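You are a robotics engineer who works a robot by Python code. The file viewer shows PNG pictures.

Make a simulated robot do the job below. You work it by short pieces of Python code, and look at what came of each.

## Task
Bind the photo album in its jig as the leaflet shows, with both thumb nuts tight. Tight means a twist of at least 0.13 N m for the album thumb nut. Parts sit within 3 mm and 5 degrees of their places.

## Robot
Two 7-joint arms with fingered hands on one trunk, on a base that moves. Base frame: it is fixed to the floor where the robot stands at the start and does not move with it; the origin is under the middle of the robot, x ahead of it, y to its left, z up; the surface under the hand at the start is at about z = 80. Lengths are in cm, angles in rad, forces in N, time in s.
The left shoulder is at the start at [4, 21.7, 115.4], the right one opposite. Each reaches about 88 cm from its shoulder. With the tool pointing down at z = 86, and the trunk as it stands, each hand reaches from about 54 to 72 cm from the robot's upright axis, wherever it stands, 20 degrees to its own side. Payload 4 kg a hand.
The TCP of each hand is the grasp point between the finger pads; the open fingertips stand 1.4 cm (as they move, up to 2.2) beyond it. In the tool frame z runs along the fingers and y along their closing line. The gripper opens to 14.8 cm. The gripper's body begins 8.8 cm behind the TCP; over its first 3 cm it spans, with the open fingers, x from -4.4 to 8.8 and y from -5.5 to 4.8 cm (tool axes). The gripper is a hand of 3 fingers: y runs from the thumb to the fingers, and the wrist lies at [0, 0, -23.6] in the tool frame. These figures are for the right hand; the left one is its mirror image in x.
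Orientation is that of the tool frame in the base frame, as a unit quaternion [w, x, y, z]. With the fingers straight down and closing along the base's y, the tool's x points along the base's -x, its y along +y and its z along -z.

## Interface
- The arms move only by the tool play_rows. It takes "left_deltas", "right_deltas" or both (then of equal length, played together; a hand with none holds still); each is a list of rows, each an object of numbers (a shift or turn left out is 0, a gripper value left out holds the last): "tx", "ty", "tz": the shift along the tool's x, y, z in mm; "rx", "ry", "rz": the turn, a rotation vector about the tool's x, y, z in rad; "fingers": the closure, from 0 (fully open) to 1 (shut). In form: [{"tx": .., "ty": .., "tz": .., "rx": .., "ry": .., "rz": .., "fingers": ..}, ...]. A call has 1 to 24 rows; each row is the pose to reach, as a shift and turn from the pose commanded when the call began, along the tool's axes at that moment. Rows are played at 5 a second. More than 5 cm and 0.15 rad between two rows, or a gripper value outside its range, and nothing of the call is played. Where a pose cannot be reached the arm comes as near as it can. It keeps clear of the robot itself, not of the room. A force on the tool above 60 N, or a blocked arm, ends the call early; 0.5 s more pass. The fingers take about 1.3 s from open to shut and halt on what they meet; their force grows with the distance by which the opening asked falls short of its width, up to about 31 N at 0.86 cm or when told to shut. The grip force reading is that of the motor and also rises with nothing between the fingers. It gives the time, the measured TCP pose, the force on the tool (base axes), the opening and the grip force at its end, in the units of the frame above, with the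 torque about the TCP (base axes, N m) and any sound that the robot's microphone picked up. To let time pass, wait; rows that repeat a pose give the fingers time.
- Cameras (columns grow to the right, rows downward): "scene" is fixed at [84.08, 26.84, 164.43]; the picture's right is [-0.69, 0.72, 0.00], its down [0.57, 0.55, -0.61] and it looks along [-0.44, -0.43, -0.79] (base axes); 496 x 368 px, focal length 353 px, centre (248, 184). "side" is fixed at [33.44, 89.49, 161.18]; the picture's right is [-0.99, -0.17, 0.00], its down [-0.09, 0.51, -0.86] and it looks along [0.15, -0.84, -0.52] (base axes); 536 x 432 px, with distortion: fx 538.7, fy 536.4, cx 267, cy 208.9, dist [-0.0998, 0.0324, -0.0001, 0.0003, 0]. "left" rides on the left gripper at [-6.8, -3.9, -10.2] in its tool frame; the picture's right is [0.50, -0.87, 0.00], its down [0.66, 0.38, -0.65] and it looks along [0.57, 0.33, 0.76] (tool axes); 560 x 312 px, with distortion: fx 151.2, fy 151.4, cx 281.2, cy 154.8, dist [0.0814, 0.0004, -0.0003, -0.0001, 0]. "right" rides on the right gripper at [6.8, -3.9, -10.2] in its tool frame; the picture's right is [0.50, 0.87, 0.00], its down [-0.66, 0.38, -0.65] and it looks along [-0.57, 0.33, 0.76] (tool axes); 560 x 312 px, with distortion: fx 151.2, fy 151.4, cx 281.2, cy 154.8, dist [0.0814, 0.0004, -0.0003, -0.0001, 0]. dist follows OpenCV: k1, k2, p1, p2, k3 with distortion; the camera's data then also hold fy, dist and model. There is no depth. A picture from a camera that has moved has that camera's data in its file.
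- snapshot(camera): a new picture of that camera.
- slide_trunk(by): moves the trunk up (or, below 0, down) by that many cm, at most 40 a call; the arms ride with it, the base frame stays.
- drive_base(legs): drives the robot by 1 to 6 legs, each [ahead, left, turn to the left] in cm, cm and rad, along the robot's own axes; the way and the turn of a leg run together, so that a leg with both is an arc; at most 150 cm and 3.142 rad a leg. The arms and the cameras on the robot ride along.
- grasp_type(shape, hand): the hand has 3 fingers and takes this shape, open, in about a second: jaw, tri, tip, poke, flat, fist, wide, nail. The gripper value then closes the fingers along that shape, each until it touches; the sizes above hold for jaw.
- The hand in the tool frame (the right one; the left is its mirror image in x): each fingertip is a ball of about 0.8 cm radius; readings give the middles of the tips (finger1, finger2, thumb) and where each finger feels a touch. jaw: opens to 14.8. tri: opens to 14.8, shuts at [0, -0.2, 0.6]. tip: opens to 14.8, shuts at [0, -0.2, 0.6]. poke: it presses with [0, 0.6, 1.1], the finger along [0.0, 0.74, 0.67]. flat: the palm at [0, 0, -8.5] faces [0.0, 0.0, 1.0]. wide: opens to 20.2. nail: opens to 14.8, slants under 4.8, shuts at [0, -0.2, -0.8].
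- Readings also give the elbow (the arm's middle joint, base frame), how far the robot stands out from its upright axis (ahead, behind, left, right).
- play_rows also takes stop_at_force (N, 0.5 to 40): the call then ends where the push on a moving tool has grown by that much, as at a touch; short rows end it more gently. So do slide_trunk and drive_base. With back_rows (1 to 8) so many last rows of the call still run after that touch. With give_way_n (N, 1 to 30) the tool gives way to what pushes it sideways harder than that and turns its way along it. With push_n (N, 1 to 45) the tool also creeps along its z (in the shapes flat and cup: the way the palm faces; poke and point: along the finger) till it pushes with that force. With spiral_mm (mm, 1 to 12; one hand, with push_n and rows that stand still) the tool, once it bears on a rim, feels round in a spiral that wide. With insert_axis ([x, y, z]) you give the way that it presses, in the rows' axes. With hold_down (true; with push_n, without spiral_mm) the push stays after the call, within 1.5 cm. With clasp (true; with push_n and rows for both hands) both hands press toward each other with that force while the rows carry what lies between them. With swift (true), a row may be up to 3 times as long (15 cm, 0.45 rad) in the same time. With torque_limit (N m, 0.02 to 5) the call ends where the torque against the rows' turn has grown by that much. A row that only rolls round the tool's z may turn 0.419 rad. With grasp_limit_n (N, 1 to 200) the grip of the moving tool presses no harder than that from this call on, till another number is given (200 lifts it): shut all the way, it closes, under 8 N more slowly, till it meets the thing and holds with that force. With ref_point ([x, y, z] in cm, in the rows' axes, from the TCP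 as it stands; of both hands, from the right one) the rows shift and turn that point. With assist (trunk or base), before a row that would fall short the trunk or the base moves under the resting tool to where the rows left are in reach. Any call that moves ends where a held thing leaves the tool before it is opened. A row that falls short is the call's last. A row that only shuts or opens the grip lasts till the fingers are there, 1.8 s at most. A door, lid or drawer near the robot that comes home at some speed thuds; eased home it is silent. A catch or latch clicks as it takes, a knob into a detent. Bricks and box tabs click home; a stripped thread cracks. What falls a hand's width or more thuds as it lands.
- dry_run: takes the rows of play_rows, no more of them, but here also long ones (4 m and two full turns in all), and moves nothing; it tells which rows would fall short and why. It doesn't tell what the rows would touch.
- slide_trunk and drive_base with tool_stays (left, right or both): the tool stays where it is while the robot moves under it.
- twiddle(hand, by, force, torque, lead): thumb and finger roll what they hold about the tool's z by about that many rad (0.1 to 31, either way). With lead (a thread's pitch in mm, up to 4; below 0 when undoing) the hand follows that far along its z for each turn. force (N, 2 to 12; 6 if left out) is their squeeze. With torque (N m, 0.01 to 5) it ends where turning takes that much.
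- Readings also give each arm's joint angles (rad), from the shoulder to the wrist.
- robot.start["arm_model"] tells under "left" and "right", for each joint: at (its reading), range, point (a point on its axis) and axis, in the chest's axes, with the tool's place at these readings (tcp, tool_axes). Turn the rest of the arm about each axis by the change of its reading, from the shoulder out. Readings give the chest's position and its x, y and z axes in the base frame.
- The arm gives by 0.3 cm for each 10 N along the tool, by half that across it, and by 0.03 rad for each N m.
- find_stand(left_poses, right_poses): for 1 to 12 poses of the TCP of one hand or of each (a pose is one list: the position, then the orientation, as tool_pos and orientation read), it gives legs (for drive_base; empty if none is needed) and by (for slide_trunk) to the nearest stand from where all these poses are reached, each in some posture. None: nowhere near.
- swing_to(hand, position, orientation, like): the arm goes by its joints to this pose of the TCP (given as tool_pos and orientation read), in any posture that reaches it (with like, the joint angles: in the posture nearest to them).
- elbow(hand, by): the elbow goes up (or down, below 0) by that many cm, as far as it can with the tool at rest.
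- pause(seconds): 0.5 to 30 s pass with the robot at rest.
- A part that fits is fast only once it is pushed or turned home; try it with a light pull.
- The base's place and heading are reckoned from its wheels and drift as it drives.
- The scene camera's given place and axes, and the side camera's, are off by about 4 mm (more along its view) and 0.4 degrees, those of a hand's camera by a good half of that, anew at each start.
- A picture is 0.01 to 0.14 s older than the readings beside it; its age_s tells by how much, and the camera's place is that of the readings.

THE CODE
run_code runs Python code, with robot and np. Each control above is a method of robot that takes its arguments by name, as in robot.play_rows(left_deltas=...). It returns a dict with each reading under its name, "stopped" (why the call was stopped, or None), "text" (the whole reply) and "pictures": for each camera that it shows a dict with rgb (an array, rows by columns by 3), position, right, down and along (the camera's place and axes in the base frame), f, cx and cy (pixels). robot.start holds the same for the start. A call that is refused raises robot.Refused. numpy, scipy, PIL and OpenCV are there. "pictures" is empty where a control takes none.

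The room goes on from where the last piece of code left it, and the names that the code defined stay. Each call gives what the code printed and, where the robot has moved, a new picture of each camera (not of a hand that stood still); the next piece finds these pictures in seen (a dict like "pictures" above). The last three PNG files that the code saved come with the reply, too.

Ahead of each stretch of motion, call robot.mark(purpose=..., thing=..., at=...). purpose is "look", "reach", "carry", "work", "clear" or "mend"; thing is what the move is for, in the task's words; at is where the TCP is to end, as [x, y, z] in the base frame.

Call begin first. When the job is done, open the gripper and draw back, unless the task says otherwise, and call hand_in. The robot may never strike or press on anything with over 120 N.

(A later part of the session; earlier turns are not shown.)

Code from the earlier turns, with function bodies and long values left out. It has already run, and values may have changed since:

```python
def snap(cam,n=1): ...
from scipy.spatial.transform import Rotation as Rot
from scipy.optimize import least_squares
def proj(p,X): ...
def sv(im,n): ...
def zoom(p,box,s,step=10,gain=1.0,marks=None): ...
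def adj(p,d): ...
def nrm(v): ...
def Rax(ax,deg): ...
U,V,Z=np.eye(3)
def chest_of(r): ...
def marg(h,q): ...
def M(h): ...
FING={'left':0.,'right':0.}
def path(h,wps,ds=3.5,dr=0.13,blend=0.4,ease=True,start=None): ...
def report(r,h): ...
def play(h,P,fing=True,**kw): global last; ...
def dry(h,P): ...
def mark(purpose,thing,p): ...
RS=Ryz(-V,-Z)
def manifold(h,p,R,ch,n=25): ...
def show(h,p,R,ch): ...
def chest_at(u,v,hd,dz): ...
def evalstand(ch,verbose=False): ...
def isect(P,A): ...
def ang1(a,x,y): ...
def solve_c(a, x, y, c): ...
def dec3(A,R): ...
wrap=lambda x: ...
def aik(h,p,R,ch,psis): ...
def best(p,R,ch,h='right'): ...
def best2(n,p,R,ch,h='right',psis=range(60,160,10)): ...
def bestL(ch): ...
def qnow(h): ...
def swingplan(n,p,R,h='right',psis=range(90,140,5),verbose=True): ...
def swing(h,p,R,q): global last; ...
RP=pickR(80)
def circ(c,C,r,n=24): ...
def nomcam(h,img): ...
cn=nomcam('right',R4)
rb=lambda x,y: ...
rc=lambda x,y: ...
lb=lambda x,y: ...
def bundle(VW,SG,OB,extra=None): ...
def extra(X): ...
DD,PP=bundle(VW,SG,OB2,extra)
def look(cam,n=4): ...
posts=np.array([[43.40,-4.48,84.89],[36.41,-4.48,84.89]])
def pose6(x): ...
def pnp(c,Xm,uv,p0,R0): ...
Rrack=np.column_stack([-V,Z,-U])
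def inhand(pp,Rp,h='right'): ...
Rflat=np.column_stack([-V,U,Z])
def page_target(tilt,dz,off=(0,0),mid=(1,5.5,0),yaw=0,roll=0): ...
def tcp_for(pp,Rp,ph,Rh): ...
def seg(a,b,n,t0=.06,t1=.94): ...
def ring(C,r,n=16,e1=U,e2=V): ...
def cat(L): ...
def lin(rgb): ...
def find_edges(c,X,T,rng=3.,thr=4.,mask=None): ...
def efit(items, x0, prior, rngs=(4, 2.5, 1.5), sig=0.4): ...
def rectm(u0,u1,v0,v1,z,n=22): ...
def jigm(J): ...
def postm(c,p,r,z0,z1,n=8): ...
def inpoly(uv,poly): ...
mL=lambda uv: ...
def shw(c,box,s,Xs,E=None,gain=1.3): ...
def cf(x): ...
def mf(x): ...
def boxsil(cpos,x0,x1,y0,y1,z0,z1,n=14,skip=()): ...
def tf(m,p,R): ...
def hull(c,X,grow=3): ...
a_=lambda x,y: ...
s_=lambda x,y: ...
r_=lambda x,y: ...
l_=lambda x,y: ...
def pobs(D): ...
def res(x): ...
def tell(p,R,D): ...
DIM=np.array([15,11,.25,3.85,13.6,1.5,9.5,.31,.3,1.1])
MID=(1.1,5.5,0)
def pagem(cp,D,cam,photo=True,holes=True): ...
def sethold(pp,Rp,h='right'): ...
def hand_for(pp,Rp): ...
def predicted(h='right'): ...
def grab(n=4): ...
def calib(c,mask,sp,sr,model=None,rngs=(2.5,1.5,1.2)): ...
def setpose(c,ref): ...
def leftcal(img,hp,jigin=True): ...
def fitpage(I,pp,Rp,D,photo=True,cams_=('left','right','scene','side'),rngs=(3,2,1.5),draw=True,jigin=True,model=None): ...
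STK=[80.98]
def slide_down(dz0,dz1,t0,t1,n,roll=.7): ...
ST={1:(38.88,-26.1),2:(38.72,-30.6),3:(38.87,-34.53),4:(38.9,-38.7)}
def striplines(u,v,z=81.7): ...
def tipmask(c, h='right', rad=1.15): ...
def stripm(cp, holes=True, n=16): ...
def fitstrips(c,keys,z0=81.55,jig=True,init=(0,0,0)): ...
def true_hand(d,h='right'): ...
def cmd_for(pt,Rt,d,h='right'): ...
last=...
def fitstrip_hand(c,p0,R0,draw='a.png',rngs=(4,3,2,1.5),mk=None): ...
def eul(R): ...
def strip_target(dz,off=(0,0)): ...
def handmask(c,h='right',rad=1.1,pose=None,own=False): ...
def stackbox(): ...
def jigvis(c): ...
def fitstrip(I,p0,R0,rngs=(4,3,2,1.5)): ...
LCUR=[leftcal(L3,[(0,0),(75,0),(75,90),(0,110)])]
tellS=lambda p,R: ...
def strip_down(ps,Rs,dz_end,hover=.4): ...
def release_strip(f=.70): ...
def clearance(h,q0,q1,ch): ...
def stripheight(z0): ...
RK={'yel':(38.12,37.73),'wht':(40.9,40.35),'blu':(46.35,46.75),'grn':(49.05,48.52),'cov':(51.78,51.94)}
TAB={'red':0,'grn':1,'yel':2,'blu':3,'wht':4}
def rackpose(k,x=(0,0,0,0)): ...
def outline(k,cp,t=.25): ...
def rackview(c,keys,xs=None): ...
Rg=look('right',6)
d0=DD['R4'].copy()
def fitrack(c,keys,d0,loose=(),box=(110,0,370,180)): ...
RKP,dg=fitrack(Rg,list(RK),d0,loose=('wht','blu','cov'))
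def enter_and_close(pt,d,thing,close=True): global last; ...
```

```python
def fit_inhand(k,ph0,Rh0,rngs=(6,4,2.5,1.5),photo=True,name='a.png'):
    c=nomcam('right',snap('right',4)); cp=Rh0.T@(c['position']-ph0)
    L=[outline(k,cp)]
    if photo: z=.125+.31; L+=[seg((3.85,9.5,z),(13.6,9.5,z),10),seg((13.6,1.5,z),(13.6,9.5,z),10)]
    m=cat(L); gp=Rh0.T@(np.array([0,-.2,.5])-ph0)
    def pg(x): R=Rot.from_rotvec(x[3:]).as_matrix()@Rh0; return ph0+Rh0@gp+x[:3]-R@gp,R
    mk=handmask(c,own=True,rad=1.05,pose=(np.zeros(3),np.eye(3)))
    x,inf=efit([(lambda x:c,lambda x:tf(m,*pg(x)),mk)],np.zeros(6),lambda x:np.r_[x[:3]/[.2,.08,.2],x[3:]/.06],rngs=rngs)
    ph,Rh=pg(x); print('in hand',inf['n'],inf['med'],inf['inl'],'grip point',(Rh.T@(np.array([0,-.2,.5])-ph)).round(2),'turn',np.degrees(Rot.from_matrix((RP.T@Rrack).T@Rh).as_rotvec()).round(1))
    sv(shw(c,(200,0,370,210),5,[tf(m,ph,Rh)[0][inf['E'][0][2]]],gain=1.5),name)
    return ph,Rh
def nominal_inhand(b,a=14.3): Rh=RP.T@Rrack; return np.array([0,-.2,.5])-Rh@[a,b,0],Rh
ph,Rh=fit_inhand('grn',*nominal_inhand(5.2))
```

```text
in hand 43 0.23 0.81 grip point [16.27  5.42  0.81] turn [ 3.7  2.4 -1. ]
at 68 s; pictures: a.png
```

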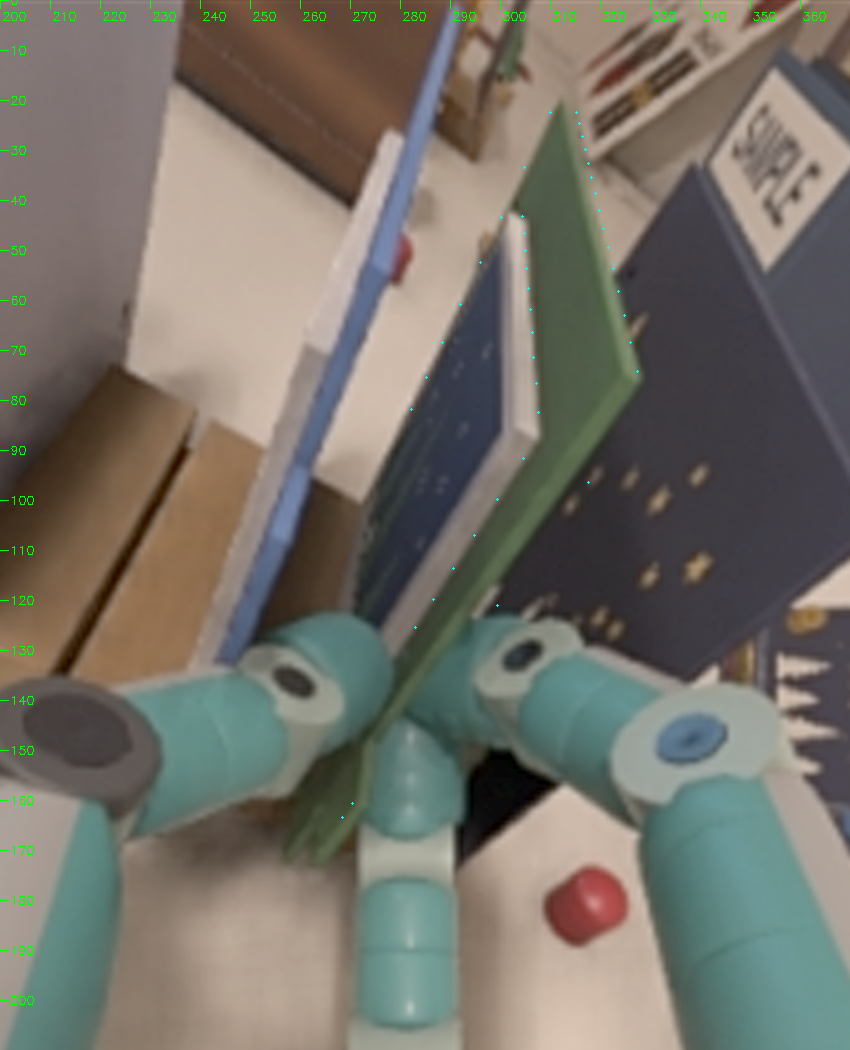

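```python
def inhand_pts(Xm,uv,b):
    ph,Rh=pnp(cn,Xm,uv,*nominal_inhand(b))
    print('grip point',(Rh.T@(np.array([0,-.2,.5])-ph)).round(2),'turn',np.degrees(Rot.from_matrix((RP.T@Rrack).T@Rh).as_rotvec()).round(1)); return ph,Rh
XP=[[0,11,0],[15,11,0],[3.85,9.5,.28],[13.6,9.5,.28]]
ph,Rh=inhand_pts(XP+[[15,0,0],[16.2,2.2,0]],np.array([(562,100),(632,377),(514,214),(523,433),(288,860),(322,864)])/5+[200,0],5.2)
def carry_page(b,thing,sag=2.0,dz=2.2,first=((0,-1.6,.4),(0,-3.5,3.2))):
    ph,Rh=nominal_inhand(b); g_=np.array([14.3,b,0]); Rh2=Rh@Rax(Z,sag)@Rax(V,-1); ph=ph+Rh@g_-Rh2@g_; Rh=Rh2
    pH,RH=tcp_for(*page_target(8,dz,mid=MID),ph,Rh); pH=pH+[-.15,.3,0]
    p0,R0=M('right'); zt=88.6+b+.6
    P1=path('right',[(p0+d,R0) for d in first],ds=1.0,blend=.3,ease=False)
    um=p0[0]+np.clip(pH[0]-p0[0],0,9)*0
    P=P1+path('right',[((p0[0],-8,zt-1.5),R0),((p0[0],-18,zt),R0),(pH,RH)],ds=3.2,dr=.135,blend=.25,start=P1[-1])
    lo=min((a[0]+a[1]@(ph+Rh@c))[2] for a in P[len(P1)+3:] for c in ([0,0,0],[0,11,0],[16,0,0])); print('lowest page corner',lo.round(1),len(P))
    if dry('right',P):
        mark('carry',thing,pH); play('right',P); print(last['right_fingertips'])
    return ph,Rh
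if 13.9<(Rh.T@(np.array([0,-.2,.5])-ph))[0]<14.55: ph,Rh=carry_page(5.2,'the green page')
I=grab(5)
sv(zoom(I['right'],(200,0,370,210),5,gain=1.5),'a.png'); sv(zoom(I['left'],(0,0,290,180),4,gain=1.3),'b.png')
```

```text
res [-0.4 -0.5 -0.4  0.2  0.3  0.5  0.8 -0.3  0.3  0.9 -0.5 -0.8]
grip point [14.5   4.81 -0.13] turn [2.8 0.2 1.4]
lowest page corner 86.6 24
dry: 24 every row is in reach
right t 73.6 stopped None p [ 39.2  -17.77  88.71] F [ 0.2 -0.5 -0.8] T [ 0.    0.01 -0.01] w 0.31 grip 30.9 q [1.464, 1.03, -2.272, 1.407, -2.426, -1.391, 1.168]
    right_touch : [None, None, [0.0, -0.46, 0.52]]
    right joints allow a turn about the tool's z of : [1.92, -4.363]
   err [-0.33  0.01 -0.08] [-0.22 -0.19 -0.25]
[[0.54, 0.41, 0.48], [-0.39, 0.42, 0.48], [-0.05, -0.71, 0.39]]
at 74 s; pictures: scene, right, side, a.png, b.png
```

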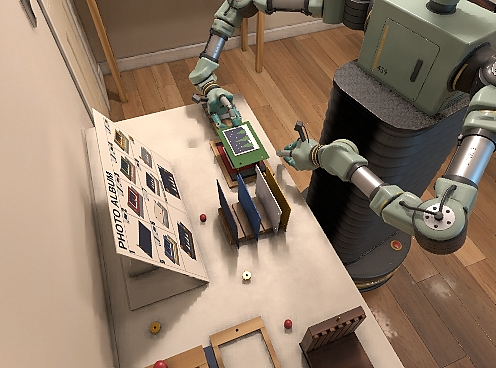

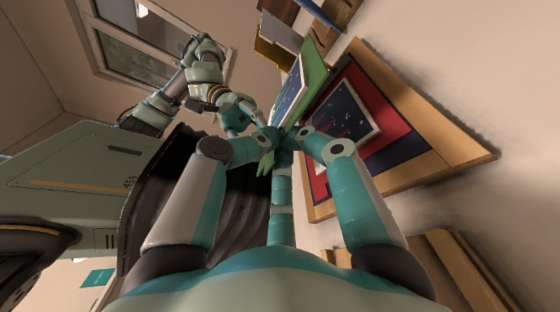

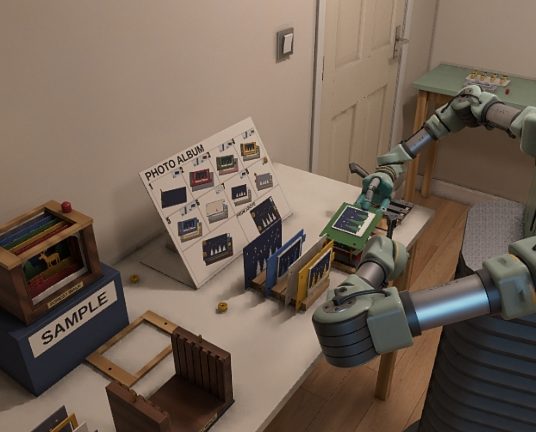

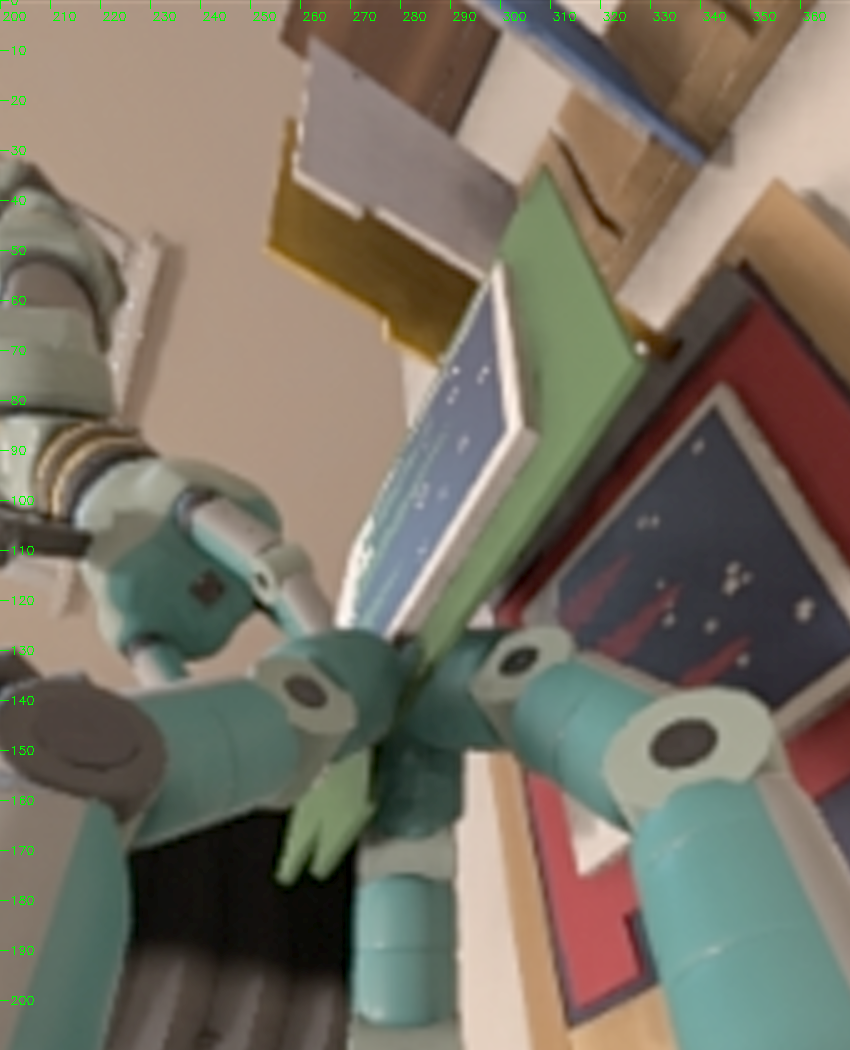

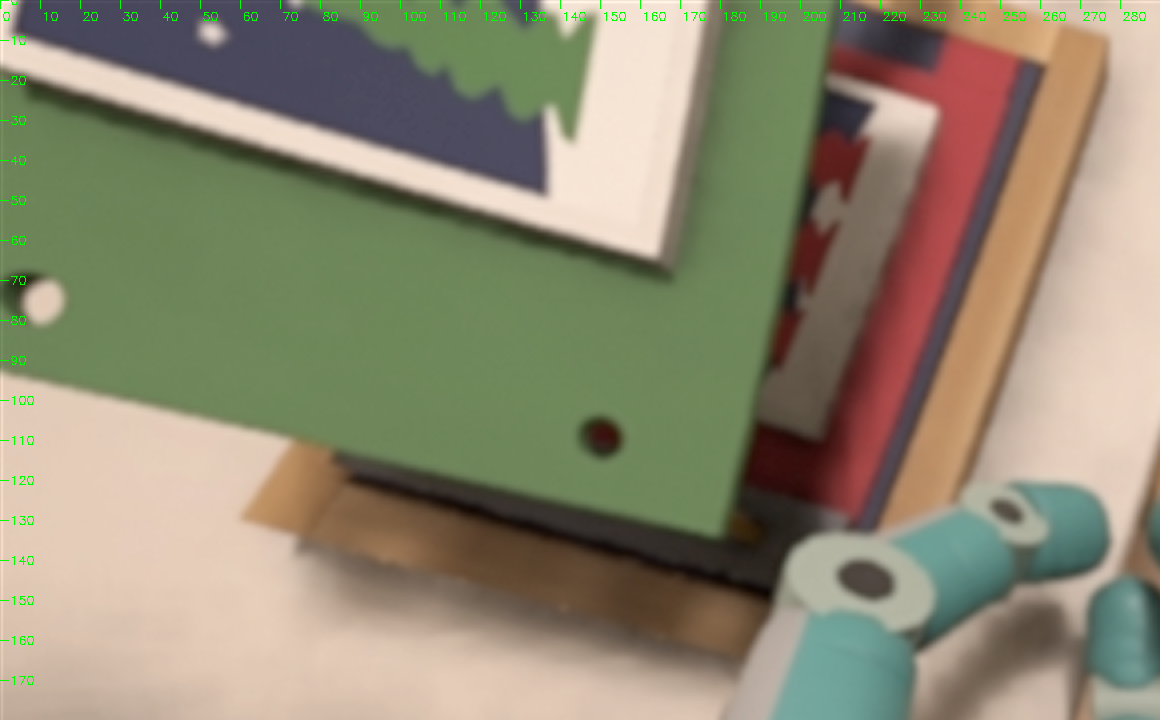

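```python
def seed(I,obs,pp0,Rp0):
    cL=setpose(I['left'],LCUR[0])
    def res(x):
        R=Rot.from_rotvec(x[3:6]).as_matrix()@Rp0; p=pp0+x[:3]; r=list(x[6:9]/.2)+list(x[9:12]/.005)
        for c,o in obs.items():
            cc=cL if c=='left' else adj(I['right'],x[6:12]) if c=='right' else I[c]
            r+=list(((proj(cc,np.array([a[0] for a in o],float)@R.T+p)-[a[1] for a in o])/.5).ravel())
        return r
    s=least_squares(res,np.zeros(12),loss='soft_l1'); x=s.x; print('seed res',(s.fun[6:]*.5).round(1))
    return pp0+x[:3],Rot.from_rotvec(x[3:6]).as_matrix()@Rp0
l4=lambda x,y:(x/4,y/4); r5=lambda x,y:(200+x/5,y/5)
pr,Rr=M('right')
p1,R1=seed(I,{'left':[((1.1,2,.125),l4(601,438)),((1.1,9,.125),l4(30,298)),((0,0,.125),l4(725,538)),((3.85,1.5,.435),l4(662,260))],
 'right':[((0,11,0),r5(545,168)),((15,11,-.1),r5(645,358)),((3.85,9.5,.4),r5(499,262)),((13.6,9.5,.4),r5(521,428)),((15,0,0),r5(283,882)),((16.2,2.2,0),r5(318,877))]},pr+Rr@ph,Rr@Rh)
tell(p1,R1,DIM); STK[0]=81.62
p1,R1,C=fitpage(I,p1,R1,DIM)
```

```text
seed res [ 1.  -0.1 -0.1 -0.  -0.2 -0.3 -0.1  0.4 -0.3 -0.  -0.1  0.8  0.4  0.   0.4 -1.2 -0.1  0.7 -0.3 -0.9]
holes - tips (far, near): [[-0.72, 0.44, 1.93], [-0.72, -0.11, 1.7]] tilt 9.2 roll -1.9 yaw 4.3
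left cal [0.01 0.01 0.02] [-0.   -0.02  0.01] 32 0.08 tips [[56.8, 88.0], [161.7, 119.6]]
fit n 303 med 0.18 inl 0.83 dR [ 0.11 -0.53  0.14] [ 0.26  0.04 -0.29]
holes - tips (far, near): [[-0.7, 0.38, 1.89], [-0.7, -0.1, 1.75]] tilt 8.9 roll -1.1 yaw 3.9
at 74 s; pictures: a.png
```

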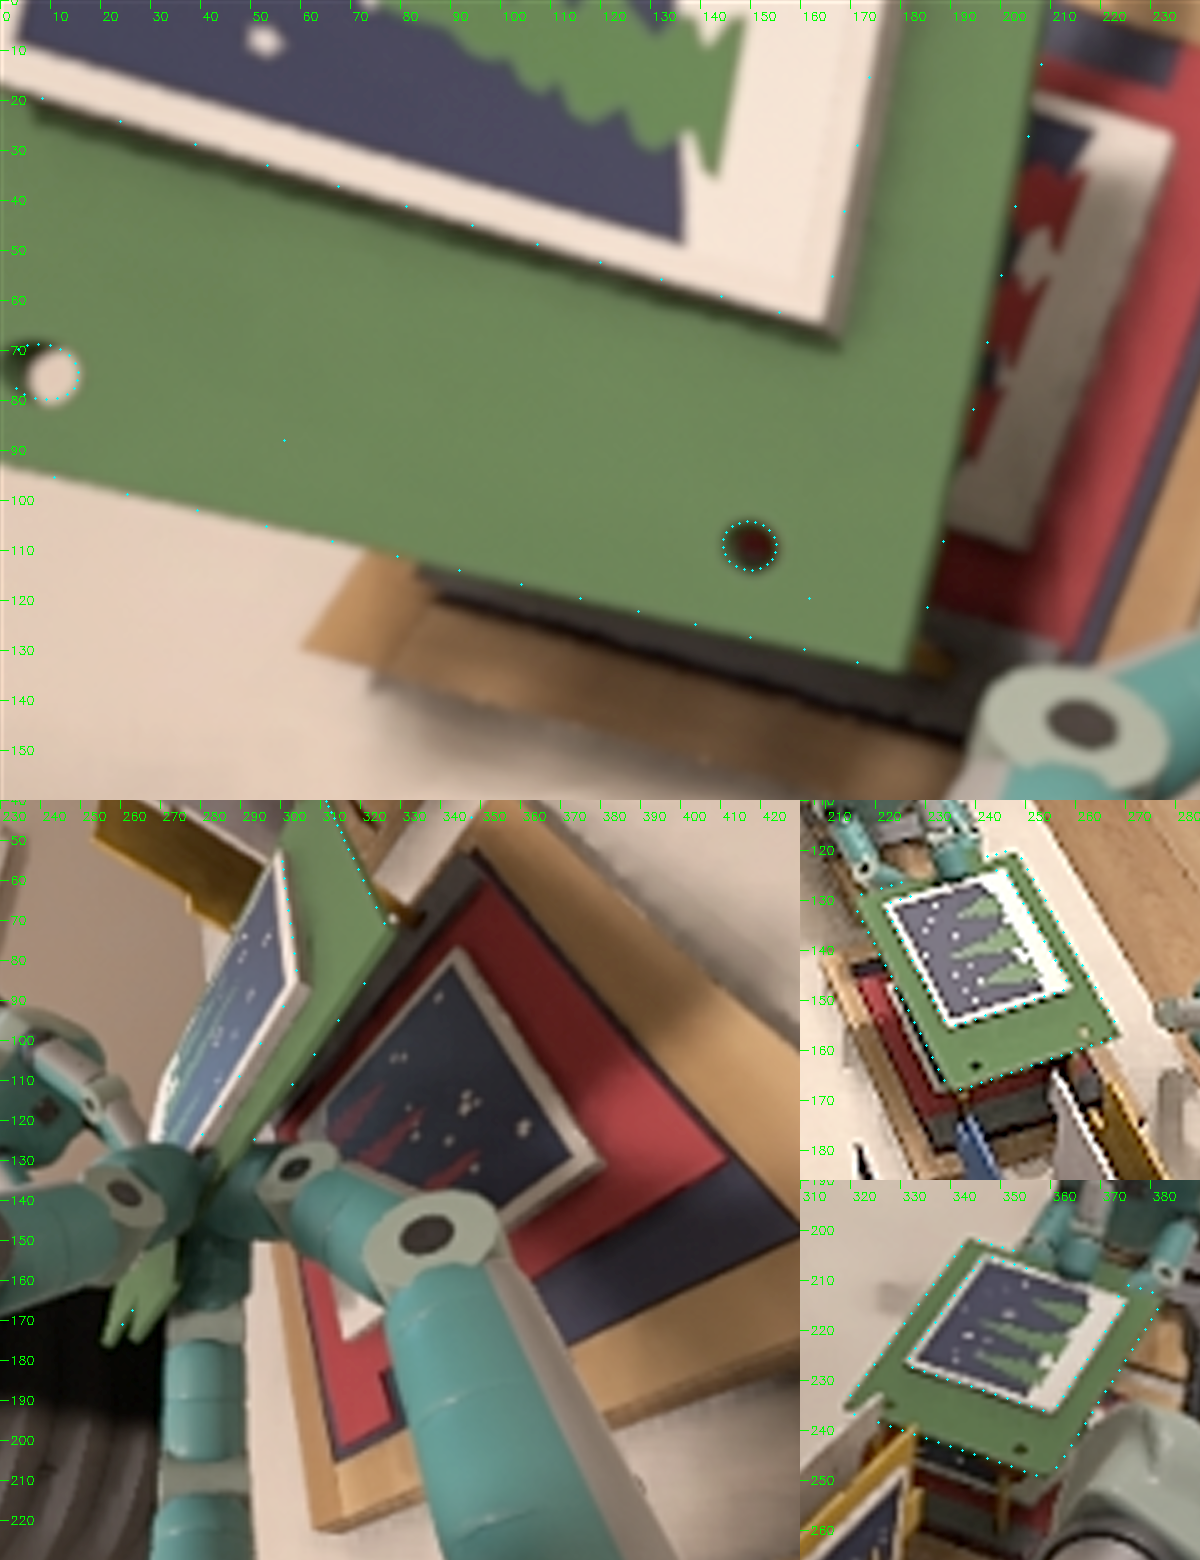

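```python
def to_hover(p1,R1,thing,tilt=8,dz=.45,**kw):
    sethold(p1,R1); pH,RH=hand_for(*page_target(tilt,dz,mid=MID))
    mark('carry',thing,pH)
    play('right',path('right',[(pH,RH)],ds=.6,dr=.022))
    I=grab(5); tell(*predicted(),DIM)
    return fitpage(I,*predicted(),DIM,rngs=(4,3,2,1.5),**kw)
p1,R1,C=to_hover(p1,R1,'the green page')
```

```text
right t 75.0 stopped None p [ 39.01 -17.89  87.11] F [-0.7  0.5  0.1] T [-0.02 -0.02 -0.03] w 0.31 grip 31.2 q [1.4, 1.04, -2.253, 1.419, -2.379, -1.347, 1.098]
    right_touch : [None, None, [0.0, -0.35, 0.46]]
    right joints allow a turn about the tool's z of : [1.92, -4.363]
   err [-0.02  0.01 -0.04] [0.32 0.02 0.07]
holes - tips (far, near): [[-0.02, 0.03, 0.48], [-0.05, 0.01, 0.49]] tilt 7.7 roll 0.0 yaw 0.1
left cal [ 0.01 -0.    0.02] [-0.01 -0.01  0.04] 34 0.12 tips [[56.7, 88.1], [161.7, 119.7]]
fit n 321 med 0.2 inl 0.83 dR [ 0.14 -0.5   0.13] [ 0.04  0.25 -0.07]
holes - tips (far, near): [[-0.02, 0.08, 0.46], [-0.05, 0.04, 0.49]] tilt 7.8 roll 0.2 yaw 0.2
at 75 s; pictures: scene, right, side, a.png
```

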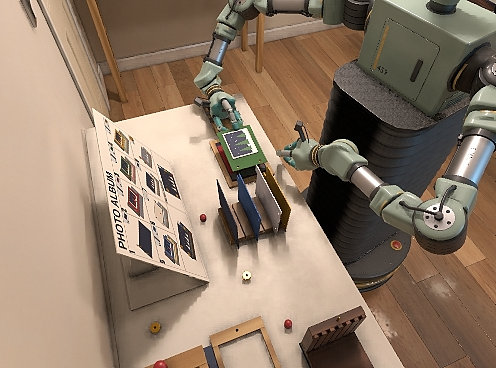

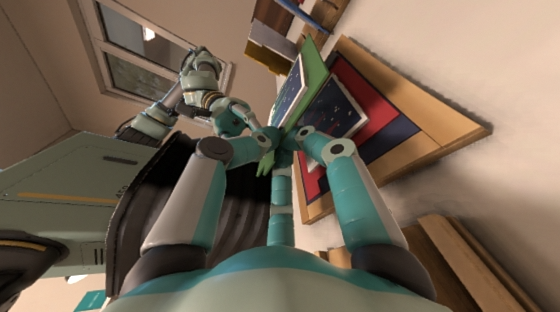

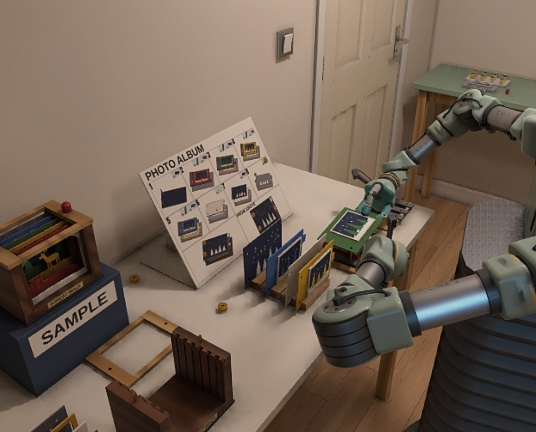

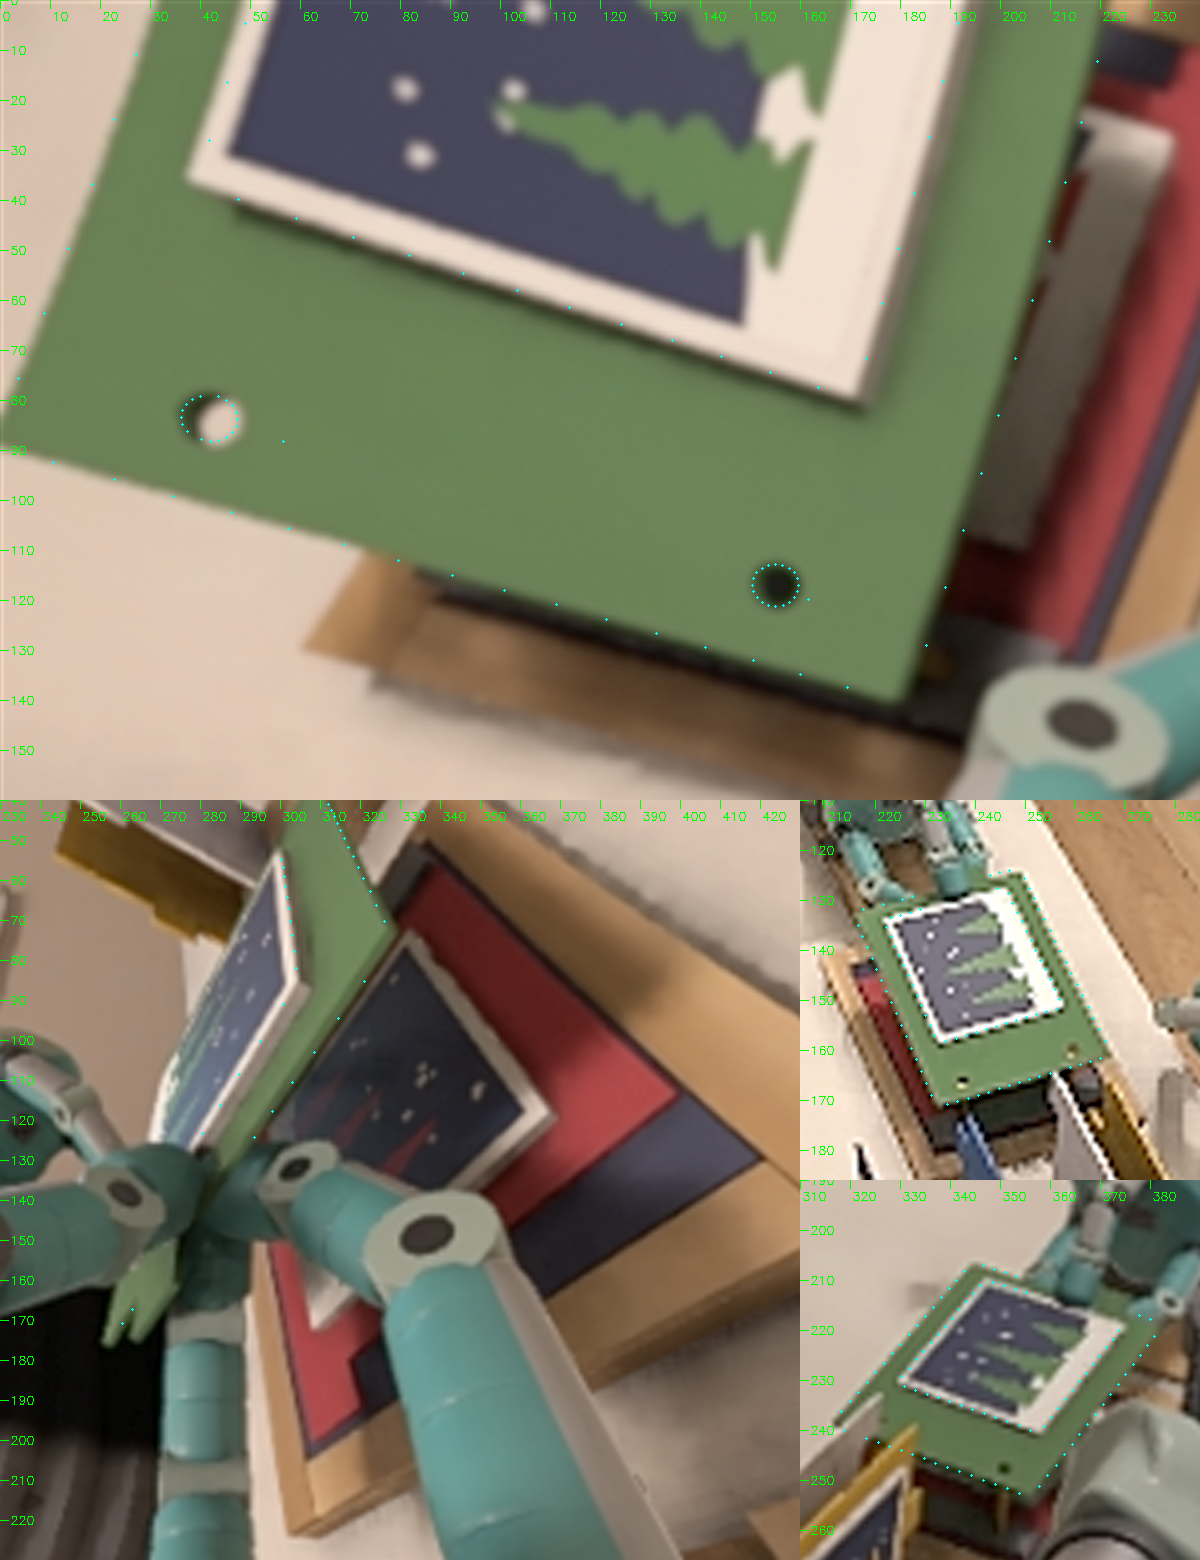

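```python
def thread(p1,R1,thing,tilt=8,dz=-.7,**kw):
    sethold(p1,R1)
    w1=hand_for(*page_target(tilt,.33,mid=MID)); w2=hand_for(*page_target(tilt+1,dz,mid=MID))
    mark('carry',thing,w2[0])
    play('right',[(*w1,1.),(*w1,1.)]+path('right',[w2],ds=.27,start=(*w1,1.),ease=False),stop_at_force=4)
    I=grab(3); tell(*predicted(),DIM)
    return fitpage(I,*predicted(),DIM,rngs=(5,3,2,1.5),**kw)
p1,R1,C=thread(p1,R1,'the green page')
```

```text
right t 76.5 stopped None p [ 39.17 -17.89  86.21] F [ 0.3 -0.3 -0.4] T [-0.01 -0.   -0.01] w 0.3 grip 31.5 q [1.396, 1.033, -2.258, 1.41, -2.389, -1.333, 1.086]
    right_touch : [None, None, [0.0, -0.38, 0.52]]
    right joints allow a turn about the tool's z of : [1.92, -4.363]
   err [ 0.19  0.03 -0.01] [ 0.19 -0.3   0.19]
holes - tips (far, near): [[0.17, 0.05, -0.65], [0.14, 0.02, -0.68]] tilt 8.8 roll -0.3 yaw 0.2
left cal [0.02 0.03 0.03] [-0.02  0.    0.01] 34 0.06 tips [[57.0, 87.9], [161.9, 119.5]]
fit n 321 med 0.24 inl 0.78 dR [-0.13 -0.37  0.14] [ 0.16 -0.98 -0.07]
holes - tips (far, near): [[0.08, 0.06, -0.47], [0.06, 0.03, -0.43]] tilt 8.3 roll 0.3 yaw 0.1
at 77 s; pictures: scene, right, side, a.png
```

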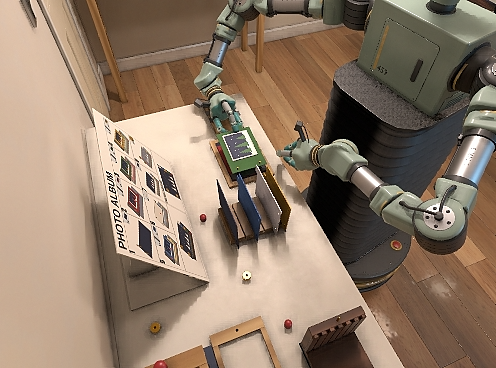

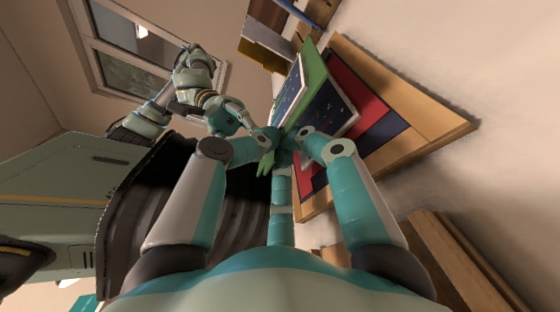

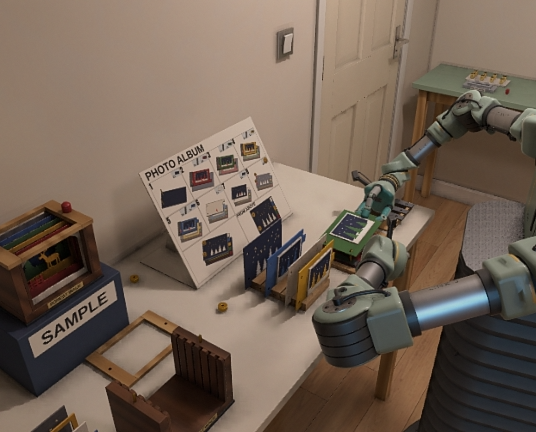

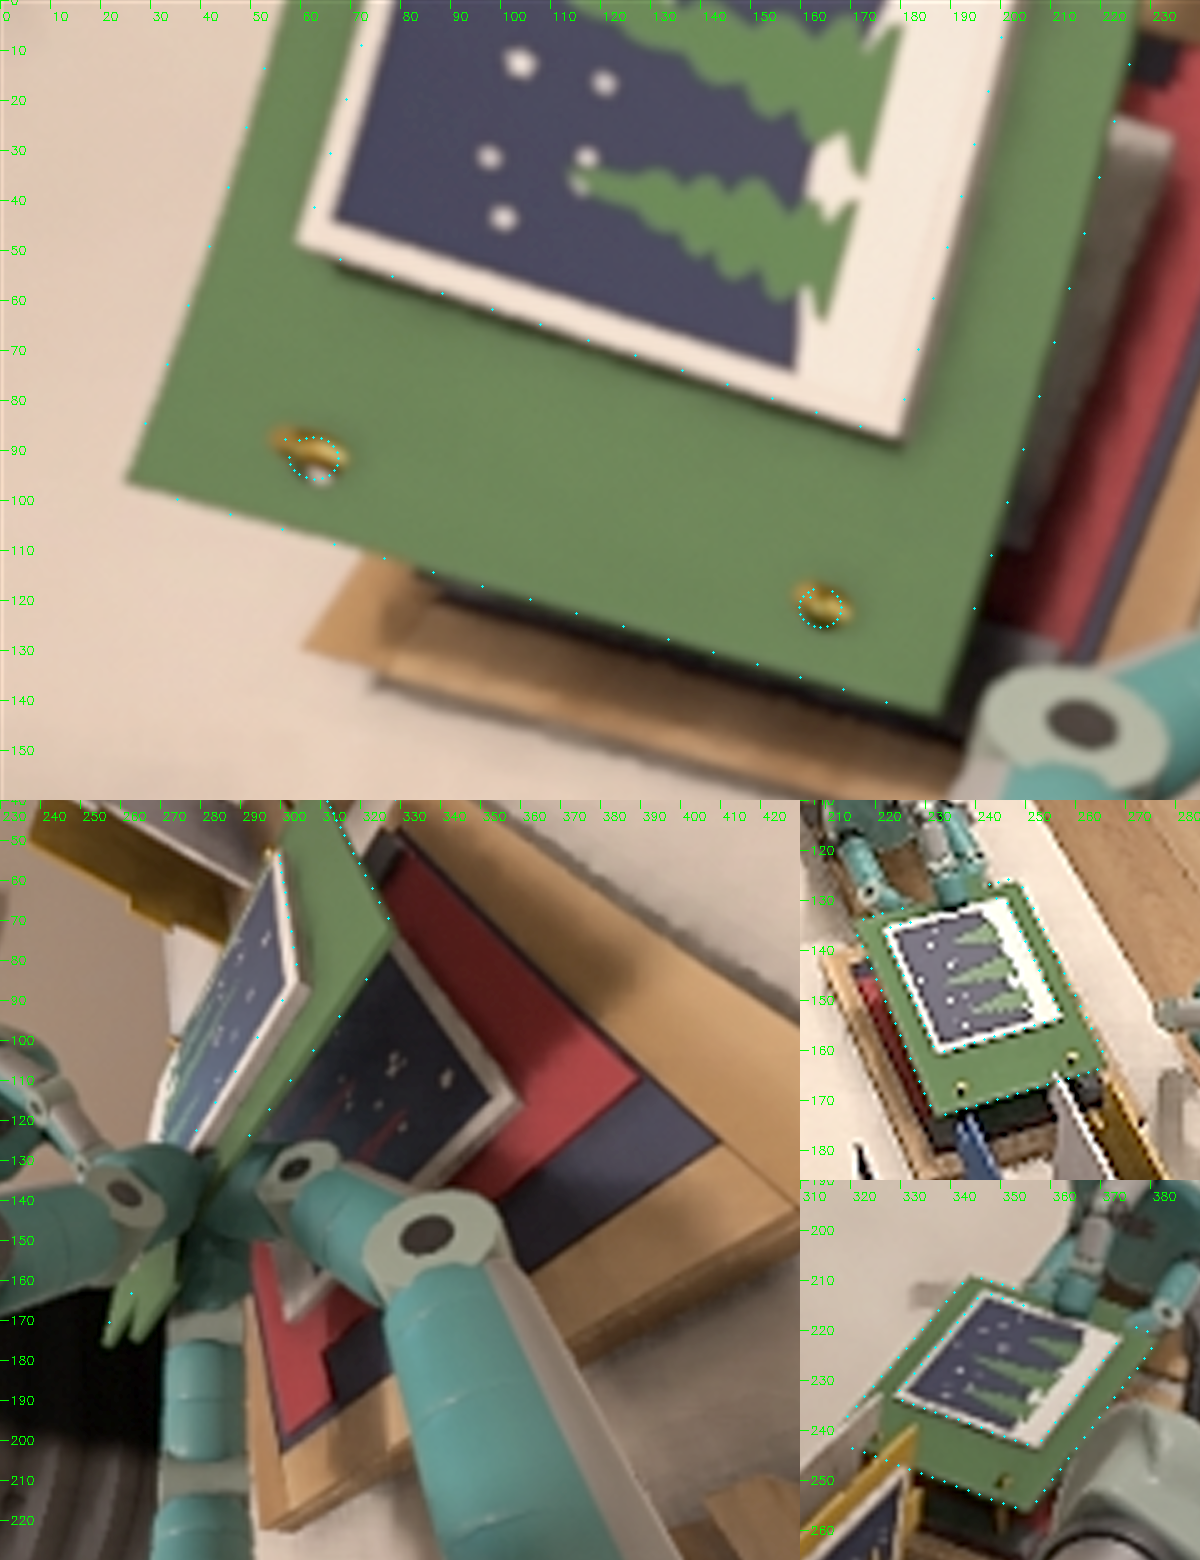

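```python
def lay_and_release(p1,R1,thing,dz1,t1):
    sethold(p1,R1); dz0=(p1+R1@MID)[2]-posts[0,2]; e=Rot.from_matrix(R1@Rflat.T).as_euler('xyz',degrees=True)
    n=max(2,int(np.ceil((dz0-dz1)/.42)))
    P=slide_down(dz0,dz1,-e[0],t1,n,roll=e[1]); print('TCP',P[-1][0].round(1),'palm',(P[-1][0]-9.4*P[-1][1][:,2]).round(1))
    mark('carry',thing,P[-1][0])
    r=play('right',P,stop_at_force=5)
    if r['stopped']: return False
    p0,R0=M('right'); z=R0[:,2]; pe=p0-5.5*z+[0,0,4.5]
    mark('clear',thing,pe)
    P=[(p0,R0,.9),(p0,R0,.84),(p0-.5*z,R0,.8),(p0-1.3*z,R0,.78),(p0-2.4*z,R0,.76),(p0-3.7*z+[0,0,.3],R0,.74),(p0-4.8*z+[0,0,1.6],R0,.72),(p0-5.4*z+[0,0,3.4],R0,.716),(pe,R0,.716)]
    r=play('right',P)
    sv(zoom(look('left',2),(0,0,290,180),4,gain=1.3),'b.png'); return not r['stopped']
def to_strip(k):
    pS=np.array([ST[k][0]+.2,ST[k][1]-.45,87.0]); q1=swingplan('s',pS,RS,psis=range(100,130,5),verbose=False); cl_=clearance('right',qnow('right'),q1,chest_of(last)); print(cl_)
    if min(cl_.values())<1.0: print('too near'); return None
    mark('reach','the spacer strip',pS); swing('right',pS,RS,q1); print(last['right_fingertips'])
    return fitstrips(look('right',6),[j for j in ST if j>=k],init=(0,-.2,0))
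if lay_and_release(p1,R1,'the green page',-2.5,12):
    STK[0]=82.2
    out=to_strip(2)
```

```text
TCP [ 39.1 -17.8  85. ] palm [ 39.7 -27.   86.7]
right t 78.0 stopped None p [ 39.07 -17.79  84.95] F [ 0.1  0.3 -0.2] T [-0.02  0.04  0.  ] w 0.32 grip 31.1 q [1.419, 1.033, -2.29, 1.431, -2.44, -1.253, 1.07]
    right_touch : [None, None, [-0.04, -0.35, 0.49]]
    right joints allow a turn about the tool's z of : [1.92, -4.363]
   err [-0.01 -0.   -0.07] [-0.17  0.25 -0.24]
right t 81.4 stopped None p [ 39.35 -23.01  90.75] F [-0.6  1.  -0.3] T [-0.01  0.    0.  ] w 4.12 grip 0.0 q [1.581, 1.168, -2.321, 1.45, -2.522, -1.367, 1.267]
    right joints allow a turn about the tool's z of : [1.745, -4.538]
   err [-0.09  0.17  0.27] [-0.08 -0.04 -0.17]
{'rack': np.float64(20.4), 'jig': np.float64(4.4), 'posts': np.float64(15.3), 'strips': np.float64(1.2), 'table': np.float64(2.8), 'leaf': np.float64(8.3), 'lhand': np.float64(16.4)}
right t 86.0 stopped None p [ 38.87 -30.93  86.95] F [ 0.   0.  -0.2] T [-0.03 -0.03  0.  ] w 4.12 grip 0.1 q [1.813, 1.141, -2.046, 1.941, -2.026, 1.546, -1.038]
[[2.55, 1.39, 0.66], [-2.4, 1.42, 0.59], [-0.03, -2.9, 0.63]]
171 0.21 0.74 cam [ 0.11 -0.33  0.04] [ 0.12 -0.17  0.09]
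2 [ 38.51 -30.64  81.53] 0.02
3 [ 39.21 -34.52  81.53] 0.39
4 [ 38.72 -38.7   81.53] -0.72
at 86 s; pictures: scene, right, side, b.png, a.png
```

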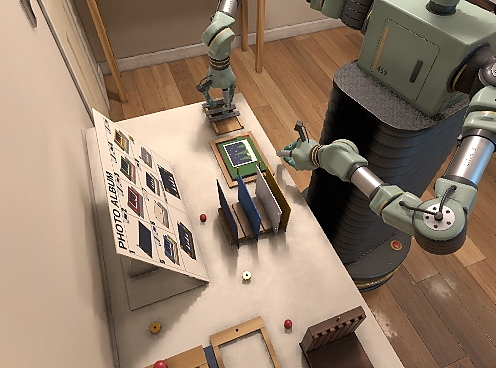

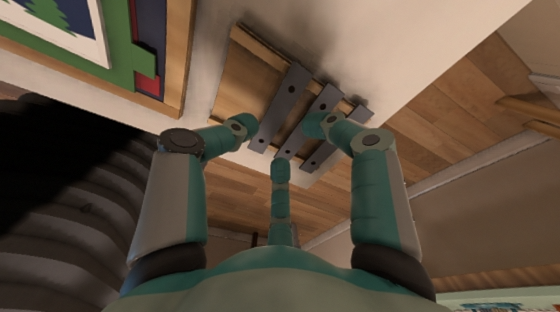

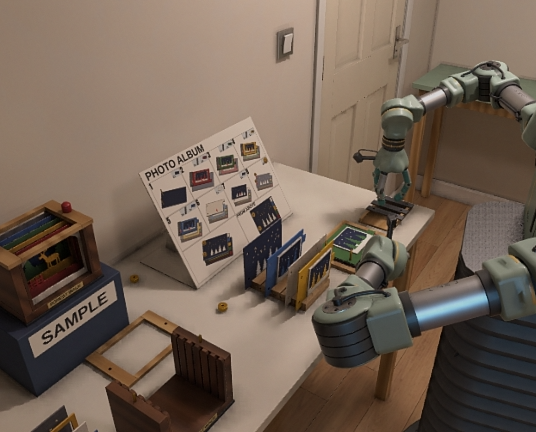

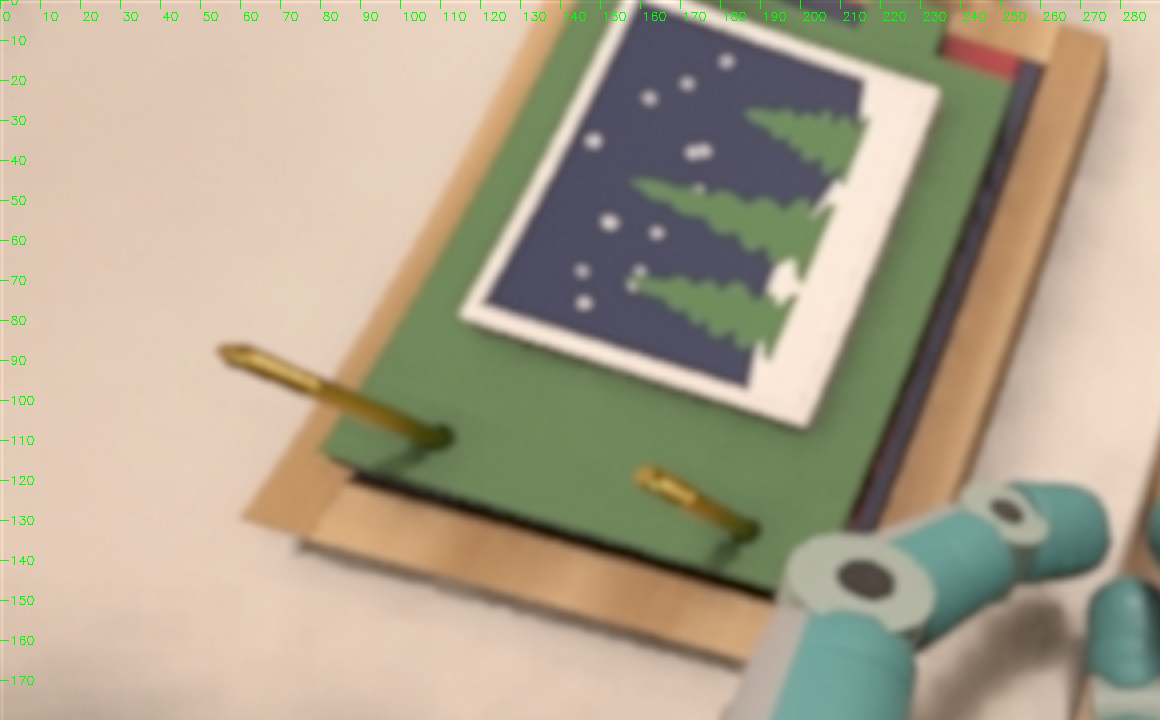

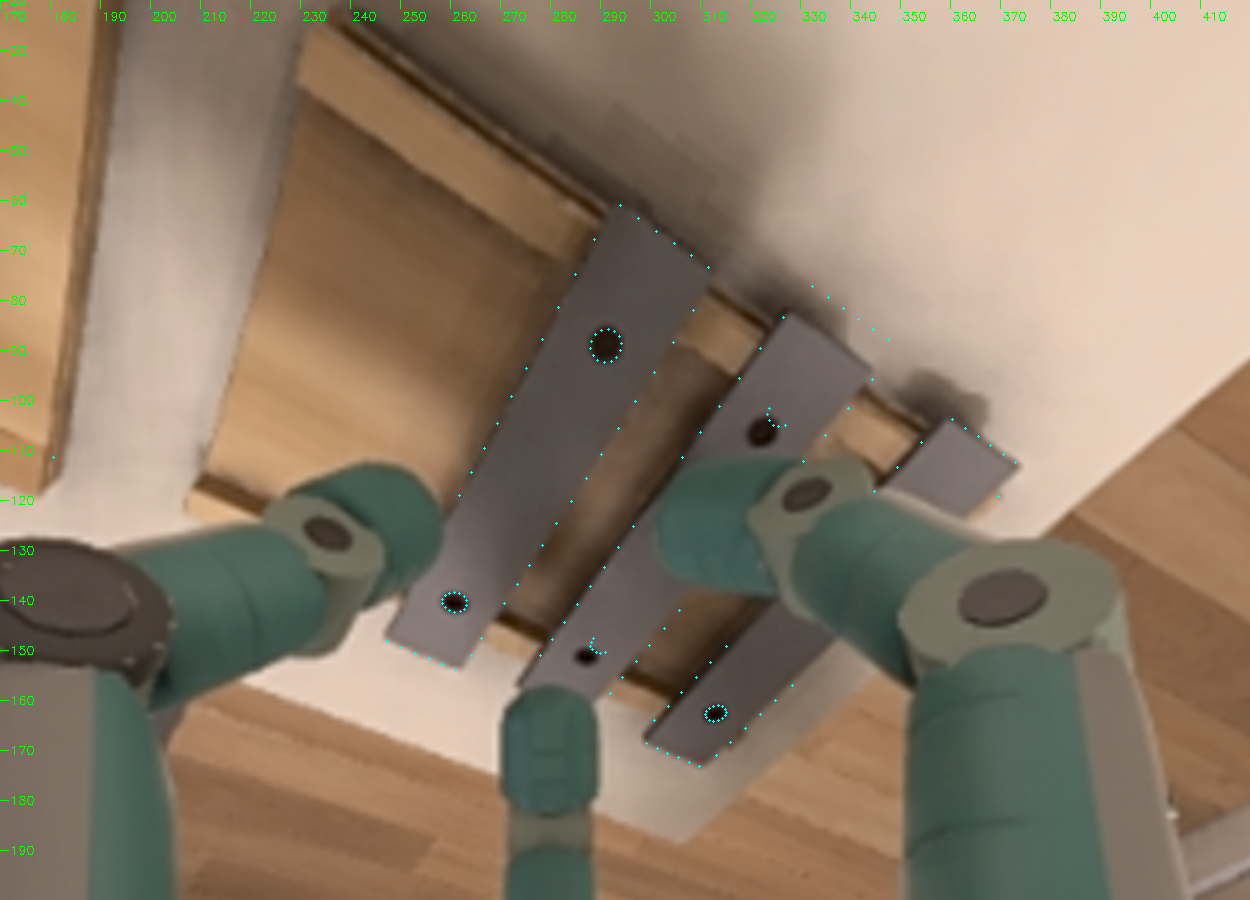

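```python
def pick_strip(ps,Rs,dc,dv=-.55):
    global last
    pG,RG=cmd_for(ps+Rs@[.3,dv,.68],Rs@RS,dc)
    mark('reach','the spacer strip',pG)
    r=play('right',path('right',[(pG+[0,0,2.0],RG,.716),(pG,RG,.716)],ds=1.0),stop_at_force=3)
    a=zoom(look('right',2),(200,40,360,200),4,gain=1.4)
    if r['stopped']: sv(a,'a.png'); return False
    last=robot.play_rows(right_deltas=[{'fingers':1.0}],grasp_limit_n=10); FING['right']=1.; report(last,'right'); print(last['right_fingertips'])
    p0,R0=M('right'); mark('carry','the spacer strip',p0+[0,0,3])
    play('right',path('right',[(p0+[0,0,3],R0)],ds=.8)); print(last['right_fingertips'])
    sv(np.hstack([a,zoom(look('right',2),(200,40,360,200),4,gain=1.4)]),'a.png'); return True
SP,dc2=out
pick_strip(*SP[2],dc2,-.53)
```

```text
right t 88.4 stopped None p [ 38.93 -31.17  82.21] F [0.9 1.3 0.4] T [ 0.01 -0.02 -0.04] w 4.12 grip 0.1 q [1.691, 1.124, -2.047, 1.906, -2.058, 1.429, -0.977]
    right joints allow a turn about the tool's z of : [4.189, -2.094]
   err [ 0.27 -0.31  0.01] [-0.02 -0.08 -0.24]
right t 89.6 stopped None p [ 38.95 -31.17  82.21] F [ 0.5  0.3 -0.9] T [0.02 0.01 0.01] w 2.51 grip 10.3 q [1.691, 1.124, -2.047, 1.906, -2.058, 1.429, -0.976]
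    left_mean force : [-0.03, 0.0, -0.07]
    right_mean force : [0.22, 0.44, 0.32]
    right_touch : [[1.24, 0.54, 0.34], [-1.08, 0.75, 0.39], [0.01, -1.58, 0.54]]
    right joints allow a turn about the tool's z of : [4.189, -2.094]
[[1.23, 1.04, 0.41], [-1.14, 0.95, 0.23], [0.0, -2.12, 0.57]]
right t 91.3 stopped None p [ 38.77 -30.98  85.33] F [-0.1  0.3 -0.2] T [-0.   -0.04  0.04] w 2.53 grip 9.9 q [1.759, 1.141, -2.037, 1.939, -2.047, 1.51, -1.005]
    right_touch : [[0.73, 0.7, 0.25], [-0.73, 0.73, 0.22], [-0.04, -1.51, 0.5]]
    right joints allow a turn about the tool's z of : [4.189, -2.094]
   err [-0.18  0.19  0.12] [0. 0. 0.]
[[0.71, 0.91, 0.08], [-0.75, 0.9, 0.25], [0.04, -2.08, 0.55]]
at 91 s; pictures: scene, right, side, a.png
```

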